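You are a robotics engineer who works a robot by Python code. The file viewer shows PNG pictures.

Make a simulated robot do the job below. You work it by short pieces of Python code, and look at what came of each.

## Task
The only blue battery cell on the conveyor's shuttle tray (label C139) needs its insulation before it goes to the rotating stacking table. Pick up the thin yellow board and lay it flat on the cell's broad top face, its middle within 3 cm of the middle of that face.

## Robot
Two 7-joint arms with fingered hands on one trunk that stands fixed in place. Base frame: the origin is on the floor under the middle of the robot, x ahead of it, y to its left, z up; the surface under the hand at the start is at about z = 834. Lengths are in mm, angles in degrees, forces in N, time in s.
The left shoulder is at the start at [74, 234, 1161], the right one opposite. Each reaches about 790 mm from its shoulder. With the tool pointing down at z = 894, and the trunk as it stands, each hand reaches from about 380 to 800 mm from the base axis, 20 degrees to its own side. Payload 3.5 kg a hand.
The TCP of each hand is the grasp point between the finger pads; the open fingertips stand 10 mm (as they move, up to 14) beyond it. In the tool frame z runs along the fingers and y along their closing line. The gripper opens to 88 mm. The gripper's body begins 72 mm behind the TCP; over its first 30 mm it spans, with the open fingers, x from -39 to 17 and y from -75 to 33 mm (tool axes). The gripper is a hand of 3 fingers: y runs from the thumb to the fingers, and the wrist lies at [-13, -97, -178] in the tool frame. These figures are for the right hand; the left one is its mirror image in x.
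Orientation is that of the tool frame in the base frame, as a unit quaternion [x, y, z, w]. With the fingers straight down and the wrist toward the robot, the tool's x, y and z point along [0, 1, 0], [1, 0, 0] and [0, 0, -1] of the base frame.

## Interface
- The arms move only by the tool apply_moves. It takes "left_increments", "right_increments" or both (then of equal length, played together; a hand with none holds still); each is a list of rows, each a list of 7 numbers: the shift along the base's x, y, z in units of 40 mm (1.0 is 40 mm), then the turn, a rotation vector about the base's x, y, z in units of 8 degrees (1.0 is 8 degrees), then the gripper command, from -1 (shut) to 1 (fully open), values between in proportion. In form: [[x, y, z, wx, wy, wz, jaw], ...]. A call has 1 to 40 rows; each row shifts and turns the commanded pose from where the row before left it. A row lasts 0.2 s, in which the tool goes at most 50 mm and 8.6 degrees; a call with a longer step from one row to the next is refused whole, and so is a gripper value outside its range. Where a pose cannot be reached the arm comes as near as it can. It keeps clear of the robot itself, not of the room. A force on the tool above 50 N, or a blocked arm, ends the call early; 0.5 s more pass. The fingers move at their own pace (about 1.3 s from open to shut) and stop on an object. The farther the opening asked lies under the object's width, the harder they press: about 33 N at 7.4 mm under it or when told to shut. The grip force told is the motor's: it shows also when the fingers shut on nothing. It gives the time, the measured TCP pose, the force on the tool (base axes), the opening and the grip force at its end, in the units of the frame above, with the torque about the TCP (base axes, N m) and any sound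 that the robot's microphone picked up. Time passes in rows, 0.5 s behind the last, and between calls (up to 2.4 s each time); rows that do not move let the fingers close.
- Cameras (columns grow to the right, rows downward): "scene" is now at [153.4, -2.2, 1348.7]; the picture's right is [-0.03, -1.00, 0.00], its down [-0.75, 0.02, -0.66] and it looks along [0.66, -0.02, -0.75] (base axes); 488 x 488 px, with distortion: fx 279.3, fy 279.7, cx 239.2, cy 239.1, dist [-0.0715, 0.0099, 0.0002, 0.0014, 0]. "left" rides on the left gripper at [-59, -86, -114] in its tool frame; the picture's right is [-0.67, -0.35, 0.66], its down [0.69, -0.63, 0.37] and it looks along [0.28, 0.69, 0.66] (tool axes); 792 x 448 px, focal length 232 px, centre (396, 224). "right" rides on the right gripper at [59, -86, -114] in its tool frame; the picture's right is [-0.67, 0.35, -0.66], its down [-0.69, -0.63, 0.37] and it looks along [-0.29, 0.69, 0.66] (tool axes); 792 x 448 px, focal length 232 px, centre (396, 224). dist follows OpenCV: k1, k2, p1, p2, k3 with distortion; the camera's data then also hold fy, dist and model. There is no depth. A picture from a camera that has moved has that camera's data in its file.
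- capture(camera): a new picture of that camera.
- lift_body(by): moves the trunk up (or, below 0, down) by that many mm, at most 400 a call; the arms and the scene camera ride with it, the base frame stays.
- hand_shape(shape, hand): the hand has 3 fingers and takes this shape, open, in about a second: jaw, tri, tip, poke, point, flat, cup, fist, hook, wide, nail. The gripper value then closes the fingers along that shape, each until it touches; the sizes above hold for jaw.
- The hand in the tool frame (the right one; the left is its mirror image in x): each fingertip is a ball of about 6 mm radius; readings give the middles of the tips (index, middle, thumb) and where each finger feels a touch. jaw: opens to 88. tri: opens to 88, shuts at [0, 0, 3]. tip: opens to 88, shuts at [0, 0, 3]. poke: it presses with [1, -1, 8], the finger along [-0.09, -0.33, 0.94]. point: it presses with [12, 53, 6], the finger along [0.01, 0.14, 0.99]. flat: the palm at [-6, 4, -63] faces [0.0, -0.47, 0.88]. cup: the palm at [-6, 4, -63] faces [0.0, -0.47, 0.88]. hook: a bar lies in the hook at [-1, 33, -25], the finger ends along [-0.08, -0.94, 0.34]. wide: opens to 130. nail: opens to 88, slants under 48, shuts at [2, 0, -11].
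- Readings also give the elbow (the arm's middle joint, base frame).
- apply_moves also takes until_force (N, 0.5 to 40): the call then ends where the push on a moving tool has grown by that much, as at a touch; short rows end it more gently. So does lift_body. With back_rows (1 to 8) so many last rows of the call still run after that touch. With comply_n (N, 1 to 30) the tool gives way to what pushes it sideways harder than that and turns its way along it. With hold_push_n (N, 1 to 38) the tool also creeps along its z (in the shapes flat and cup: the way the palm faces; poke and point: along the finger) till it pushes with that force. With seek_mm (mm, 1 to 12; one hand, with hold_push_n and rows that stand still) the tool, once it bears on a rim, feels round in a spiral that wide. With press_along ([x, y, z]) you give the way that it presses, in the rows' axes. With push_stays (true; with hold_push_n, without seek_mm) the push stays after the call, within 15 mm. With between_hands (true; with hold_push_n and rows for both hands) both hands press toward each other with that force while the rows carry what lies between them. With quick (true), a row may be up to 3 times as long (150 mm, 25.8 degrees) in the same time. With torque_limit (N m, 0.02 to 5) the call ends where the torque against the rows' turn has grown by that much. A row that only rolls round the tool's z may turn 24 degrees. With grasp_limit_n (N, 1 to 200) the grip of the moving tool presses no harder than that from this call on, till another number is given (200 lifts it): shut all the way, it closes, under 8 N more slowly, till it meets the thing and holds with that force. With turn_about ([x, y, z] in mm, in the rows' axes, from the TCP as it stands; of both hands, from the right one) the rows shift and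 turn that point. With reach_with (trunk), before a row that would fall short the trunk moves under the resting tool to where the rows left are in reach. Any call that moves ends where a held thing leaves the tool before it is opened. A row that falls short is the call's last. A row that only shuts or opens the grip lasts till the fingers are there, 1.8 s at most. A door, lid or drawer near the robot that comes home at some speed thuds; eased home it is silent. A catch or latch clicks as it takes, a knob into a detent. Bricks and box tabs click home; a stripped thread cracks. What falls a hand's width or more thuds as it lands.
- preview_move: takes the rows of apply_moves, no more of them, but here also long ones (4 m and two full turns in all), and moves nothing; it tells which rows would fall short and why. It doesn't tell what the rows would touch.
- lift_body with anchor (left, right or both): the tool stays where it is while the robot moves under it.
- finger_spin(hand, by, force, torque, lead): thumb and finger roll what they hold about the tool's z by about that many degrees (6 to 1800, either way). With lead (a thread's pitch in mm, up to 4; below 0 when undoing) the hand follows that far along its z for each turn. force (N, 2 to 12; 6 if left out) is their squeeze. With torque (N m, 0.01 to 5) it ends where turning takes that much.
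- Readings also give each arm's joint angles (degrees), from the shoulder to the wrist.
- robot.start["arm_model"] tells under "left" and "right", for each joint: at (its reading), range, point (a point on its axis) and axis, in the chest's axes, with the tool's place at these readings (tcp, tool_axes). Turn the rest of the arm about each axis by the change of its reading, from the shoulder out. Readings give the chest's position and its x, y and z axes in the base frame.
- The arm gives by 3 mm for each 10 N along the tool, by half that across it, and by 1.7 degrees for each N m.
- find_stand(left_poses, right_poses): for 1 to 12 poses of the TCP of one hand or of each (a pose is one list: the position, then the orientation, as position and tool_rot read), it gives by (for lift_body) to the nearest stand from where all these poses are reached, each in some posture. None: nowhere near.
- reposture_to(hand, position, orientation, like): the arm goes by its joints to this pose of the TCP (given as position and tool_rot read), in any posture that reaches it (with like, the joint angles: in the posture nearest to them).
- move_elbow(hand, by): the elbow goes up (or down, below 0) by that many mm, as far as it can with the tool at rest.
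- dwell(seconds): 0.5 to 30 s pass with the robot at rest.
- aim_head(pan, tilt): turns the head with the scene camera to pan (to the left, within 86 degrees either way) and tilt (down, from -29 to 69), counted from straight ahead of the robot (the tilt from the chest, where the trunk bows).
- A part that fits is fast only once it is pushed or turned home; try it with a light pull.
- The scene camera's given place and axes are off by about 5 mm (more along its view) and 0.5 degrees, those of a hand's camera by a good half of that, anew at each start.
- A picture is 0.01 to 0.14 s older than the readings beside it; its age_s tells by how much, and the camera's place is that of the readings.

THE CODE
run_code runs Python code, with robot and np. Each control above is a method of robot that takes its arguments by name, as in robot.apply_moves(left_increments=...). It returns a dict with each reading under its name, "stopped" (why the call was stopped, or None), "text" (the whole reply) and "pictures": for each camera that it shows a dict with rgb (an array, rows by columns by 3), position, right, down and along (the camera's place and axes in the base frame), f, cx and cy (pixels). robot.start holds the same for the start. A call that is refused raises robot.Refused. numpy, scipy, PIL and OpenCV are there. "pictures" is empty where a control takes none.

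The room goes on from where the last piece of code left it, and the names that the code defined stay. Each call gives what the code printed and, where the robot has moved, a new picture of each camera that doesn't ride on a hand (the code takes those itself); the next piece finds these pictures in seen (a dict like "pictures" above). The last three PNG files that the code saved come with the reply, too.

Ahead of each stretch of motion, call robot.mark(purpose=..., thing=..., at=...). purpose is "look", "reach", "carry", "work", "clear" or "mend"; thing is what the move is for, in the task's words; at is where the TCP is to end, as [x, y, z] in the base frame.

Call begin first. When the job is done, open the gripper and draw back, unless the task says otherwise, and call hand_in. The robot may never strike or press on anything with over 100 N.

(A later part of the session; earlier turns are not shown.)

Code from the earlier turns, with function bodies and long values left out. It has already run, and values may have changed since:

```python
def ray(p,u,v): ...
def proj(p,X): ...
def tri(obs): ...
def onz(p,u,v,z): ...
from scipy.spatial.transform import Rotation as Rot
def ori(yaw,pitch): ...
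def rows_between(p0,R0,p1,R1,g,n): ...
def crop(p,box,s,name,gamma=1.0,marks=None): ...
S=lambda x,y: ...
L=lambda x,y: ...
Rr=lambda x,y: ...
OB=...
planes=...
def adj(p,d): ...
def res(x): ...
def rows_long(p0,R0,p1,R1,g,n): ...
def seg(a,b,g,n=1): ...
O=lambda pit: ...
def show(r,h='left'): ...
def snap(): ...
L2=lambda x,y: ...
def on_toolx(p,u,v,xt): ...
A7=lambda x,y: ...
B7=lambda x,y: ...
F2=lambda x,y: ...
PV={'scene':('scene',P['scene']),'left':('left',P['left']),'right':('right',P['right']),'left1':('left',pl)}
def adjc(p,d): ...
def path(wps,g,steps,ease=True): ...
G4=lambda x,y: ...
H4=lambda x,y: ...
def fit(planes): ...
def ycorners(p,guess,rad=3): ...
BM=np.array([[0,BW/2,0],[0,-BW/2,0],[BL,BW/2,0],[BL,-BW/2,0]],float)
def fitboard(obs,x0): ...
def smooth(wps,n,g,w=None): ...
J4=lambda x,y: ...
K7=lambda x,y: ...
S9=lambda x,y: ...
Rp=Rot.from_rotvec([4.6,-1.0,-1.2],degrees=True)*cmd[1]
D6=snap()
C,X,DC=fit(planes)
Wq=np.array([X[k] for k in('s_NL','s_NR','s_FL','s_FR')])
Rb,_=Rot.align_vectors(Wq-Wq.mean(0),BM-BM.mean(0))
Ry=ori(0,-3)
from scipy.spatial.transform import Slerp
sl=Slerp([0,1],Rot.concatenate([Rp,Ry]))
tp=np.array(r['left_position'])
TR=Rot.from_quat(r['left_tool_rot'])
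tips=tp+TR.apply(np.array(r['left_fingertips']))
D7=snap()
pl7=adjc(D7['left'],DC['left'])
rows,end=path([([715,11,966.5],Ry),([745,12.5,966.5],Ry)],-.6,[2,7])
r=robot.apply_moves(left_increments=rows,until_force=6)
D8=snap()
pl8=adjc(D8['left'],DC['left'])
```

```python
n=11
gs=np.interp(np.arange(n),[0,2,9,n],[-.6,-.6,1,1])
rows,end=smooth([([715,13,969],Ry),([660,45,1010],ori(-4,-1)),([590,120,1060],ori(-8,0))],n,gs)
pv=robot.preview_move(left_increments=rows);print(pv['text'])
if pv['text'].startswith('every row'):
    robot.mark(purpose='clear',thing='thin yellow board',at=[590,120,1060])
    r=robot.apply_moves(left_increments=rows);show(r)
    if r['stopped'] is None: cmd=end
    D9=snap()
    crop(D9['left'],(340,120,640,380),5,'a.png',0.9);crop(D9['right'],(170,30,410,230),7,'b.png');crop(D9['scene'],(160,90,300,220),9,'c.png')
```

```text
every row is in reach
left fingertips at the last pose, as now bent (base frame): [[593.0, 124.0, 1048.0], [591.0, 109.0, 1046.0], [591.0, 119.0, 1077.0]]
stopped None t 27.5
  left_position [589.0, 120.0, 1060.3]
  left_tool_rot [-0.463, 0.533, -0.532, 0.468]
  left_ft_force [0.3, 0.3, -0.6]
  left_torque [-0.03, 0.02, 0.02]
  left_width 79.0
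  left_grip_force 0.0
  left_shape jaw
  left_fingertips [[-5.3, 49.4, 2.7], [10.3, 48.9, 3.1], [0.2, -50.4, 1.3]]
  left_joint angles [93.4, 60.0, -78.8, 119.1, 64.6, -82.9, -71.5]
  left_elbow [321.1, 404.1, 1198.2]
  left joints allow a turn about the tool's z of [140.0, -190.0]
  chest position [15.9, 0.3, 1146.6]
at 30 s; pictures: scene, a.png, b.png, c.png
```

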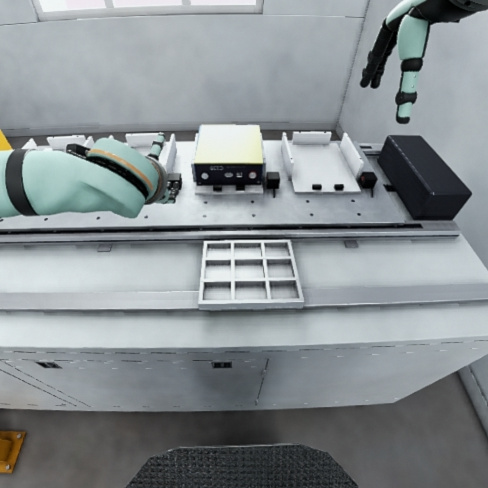

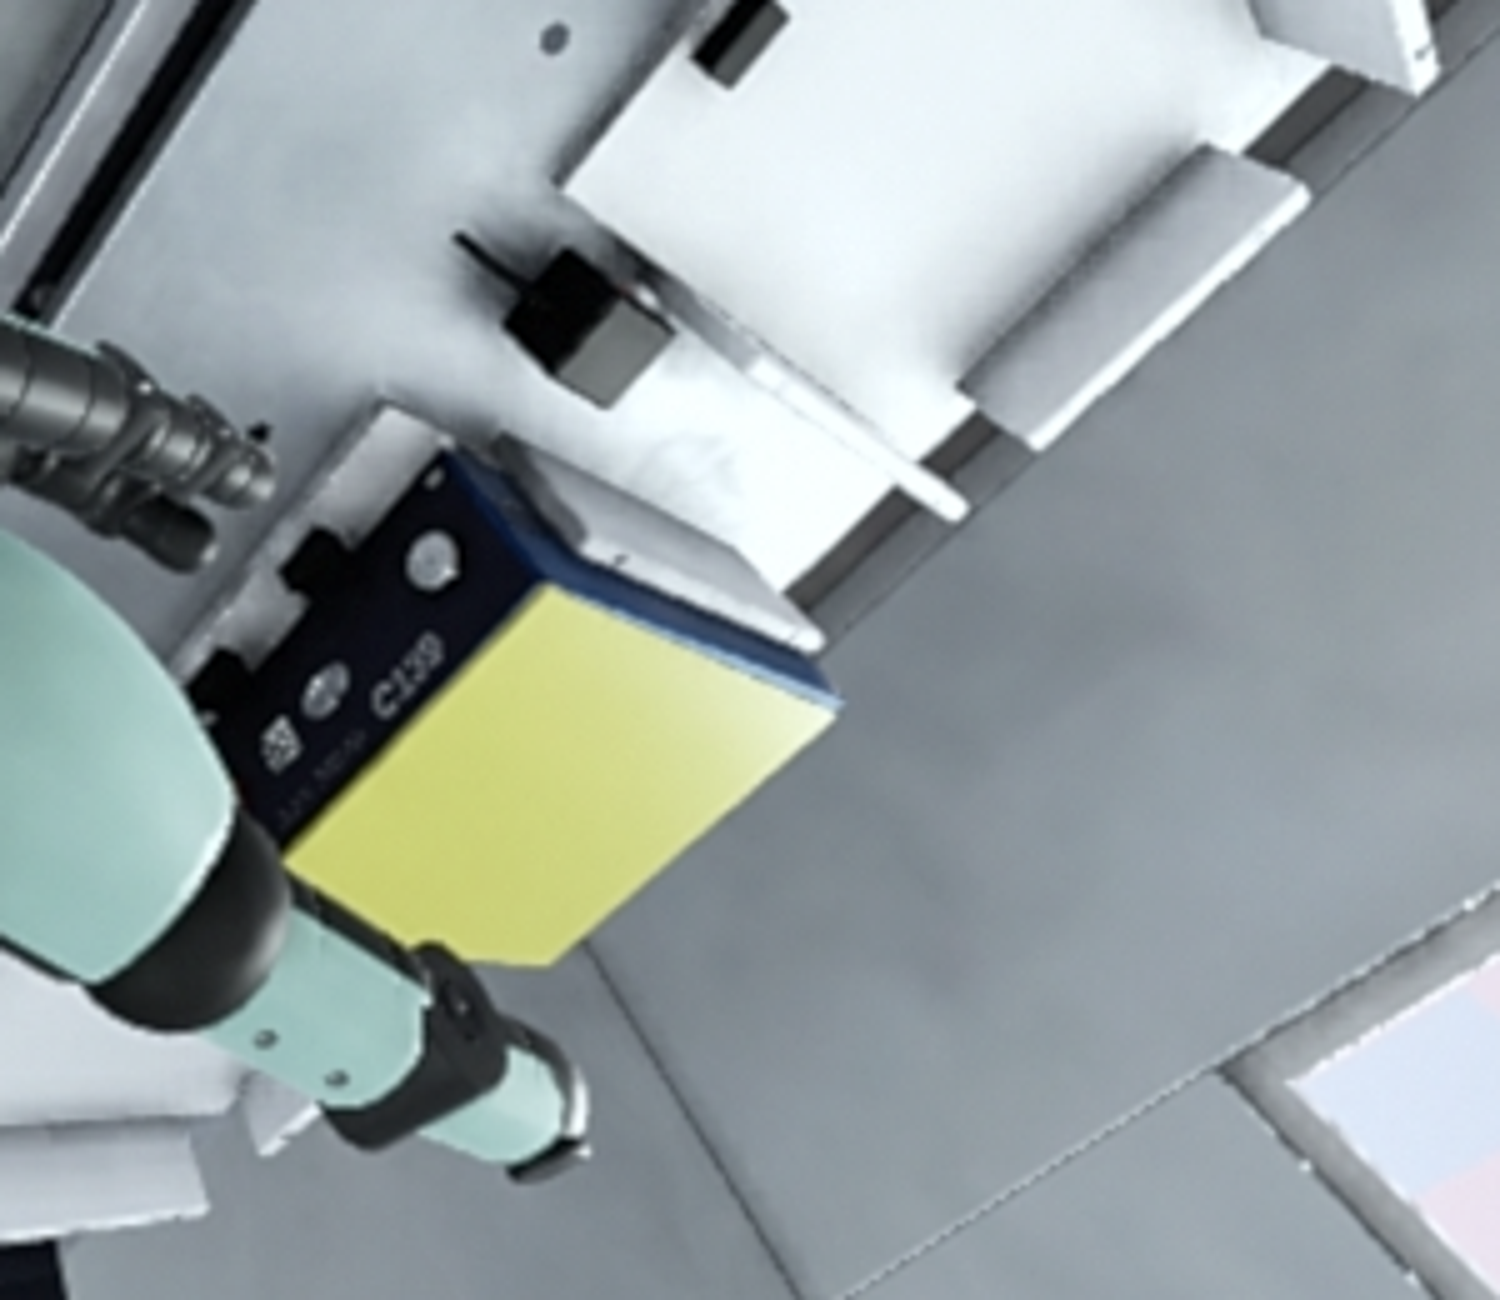

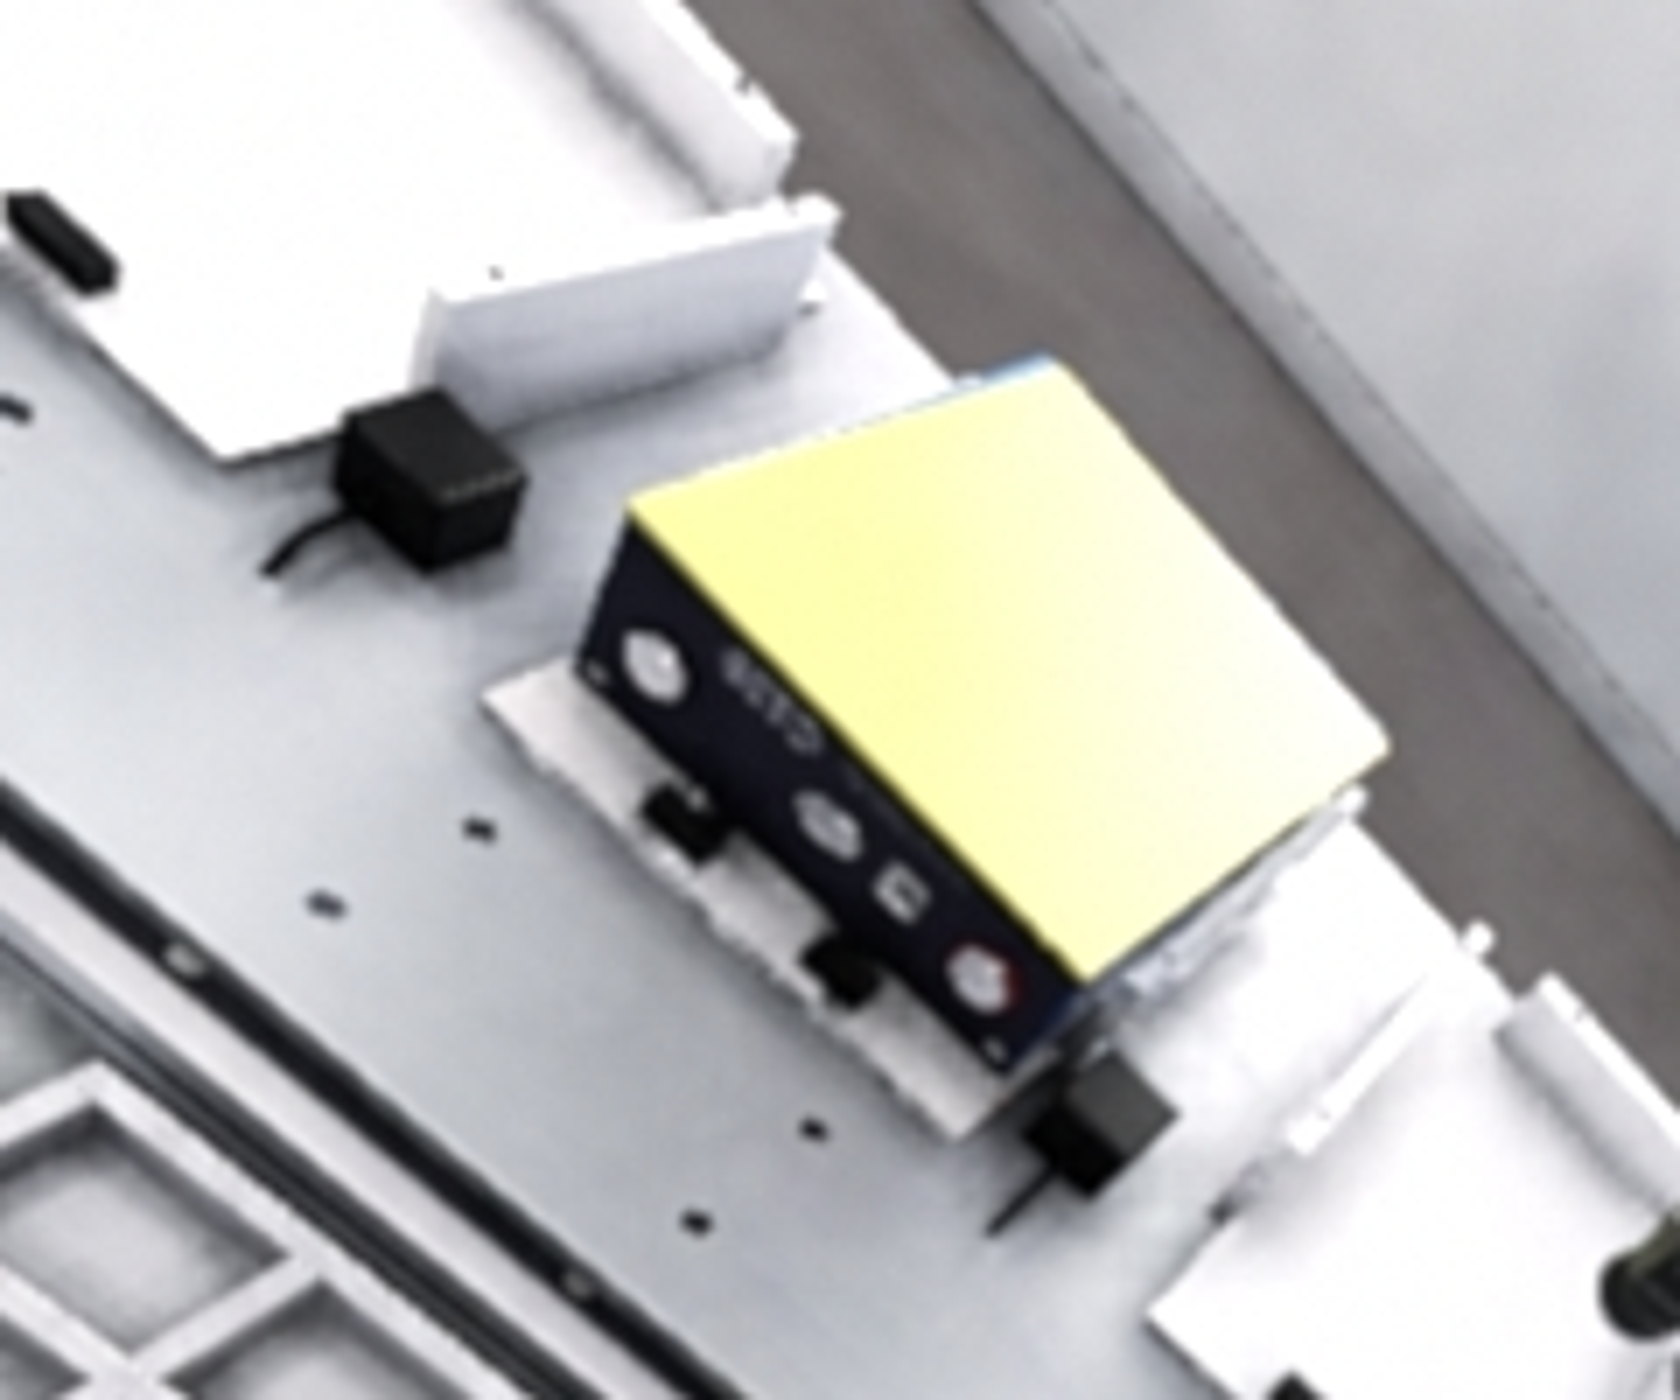

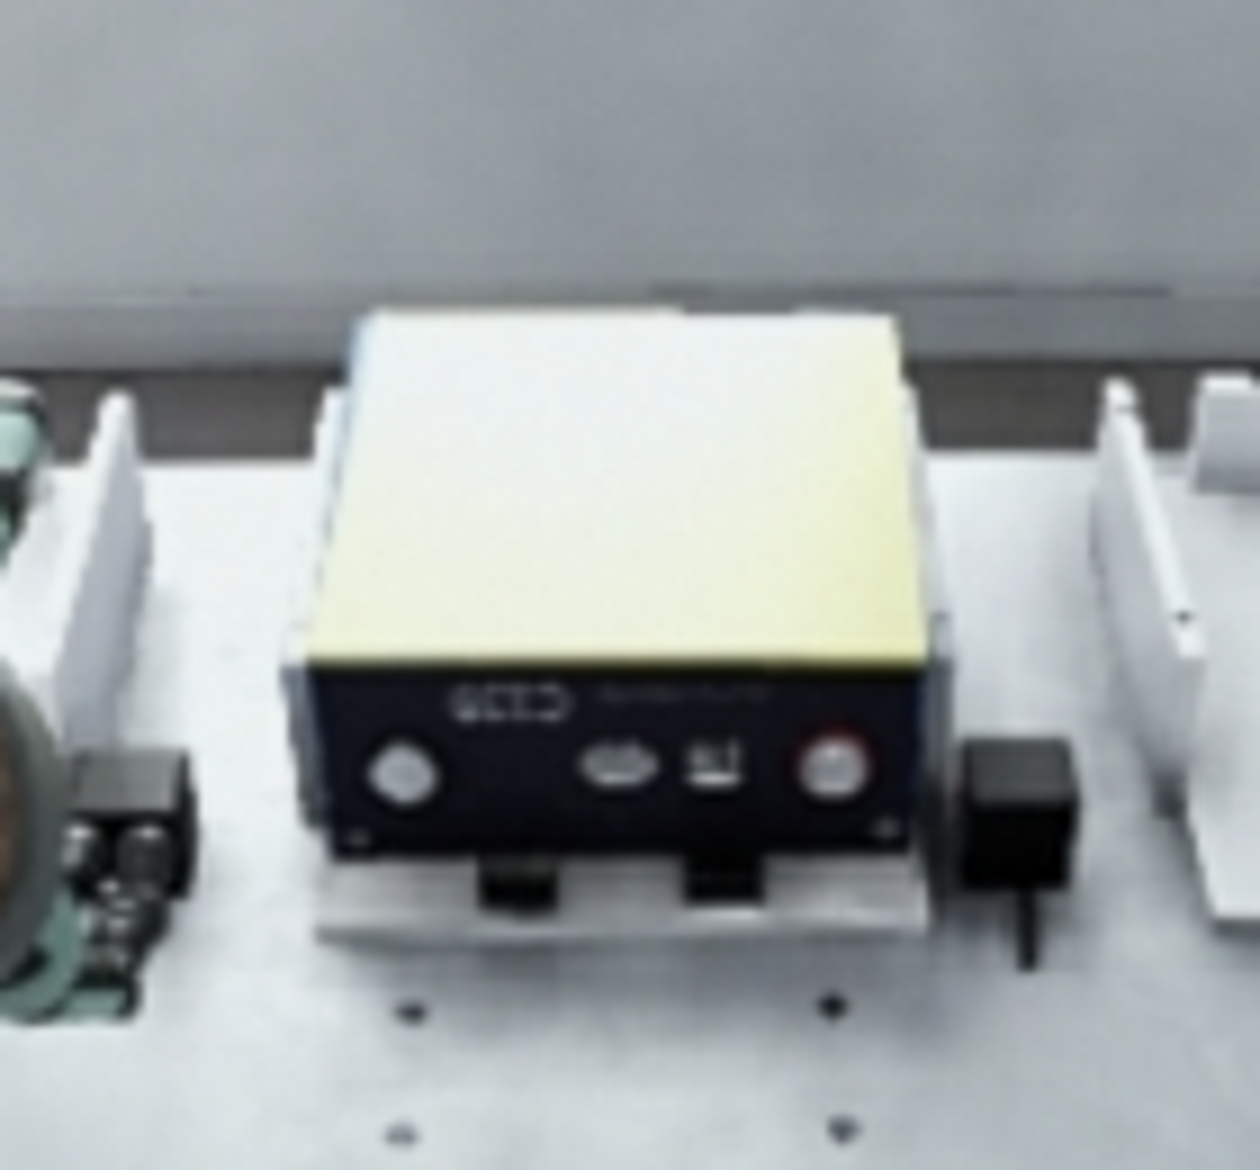

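```python
pr=adjc(D9['right'],DC['right']);ps=adjc(D9['scene'],DC['scene'])
a=np.array([onz(pr,*K7(*xy),954.3) for xy in [(625,498),(1087,982),(1060,364),(1391,746)]])
b=np.array([onz(ps,*S9(*xy),954.3) for xy in [(305,655),(927,658),(374,308),(893,314)]])
cc=np.mean([X[k] for k in planes['c']],0)
print(a,b,cc,a.mean(0)-cc,b.mean(0)-cc,sep='\n')
```

```text
[[753.7 100.6 954.3]
 [746.8 -71.7 954.3]
 [953.   95.2 954.3]
 [949.1 -76.4 954.3]]
[[755.5  97.8 954.3]
 [750.4 -73.4 954.3]
 [959.9  92.6 954.3]
 [952.2 -79.1 954.3]]
[858.53721309  11.69849956 952.00360857]
[-7.88721309  0.22650044  2.29639143]
[-4.03721309 -2.22349956  2.29639143]
at 30 s; pictures: none, as the robot has not moved
```

Request:
hand_in()

```text
Handed in.
```

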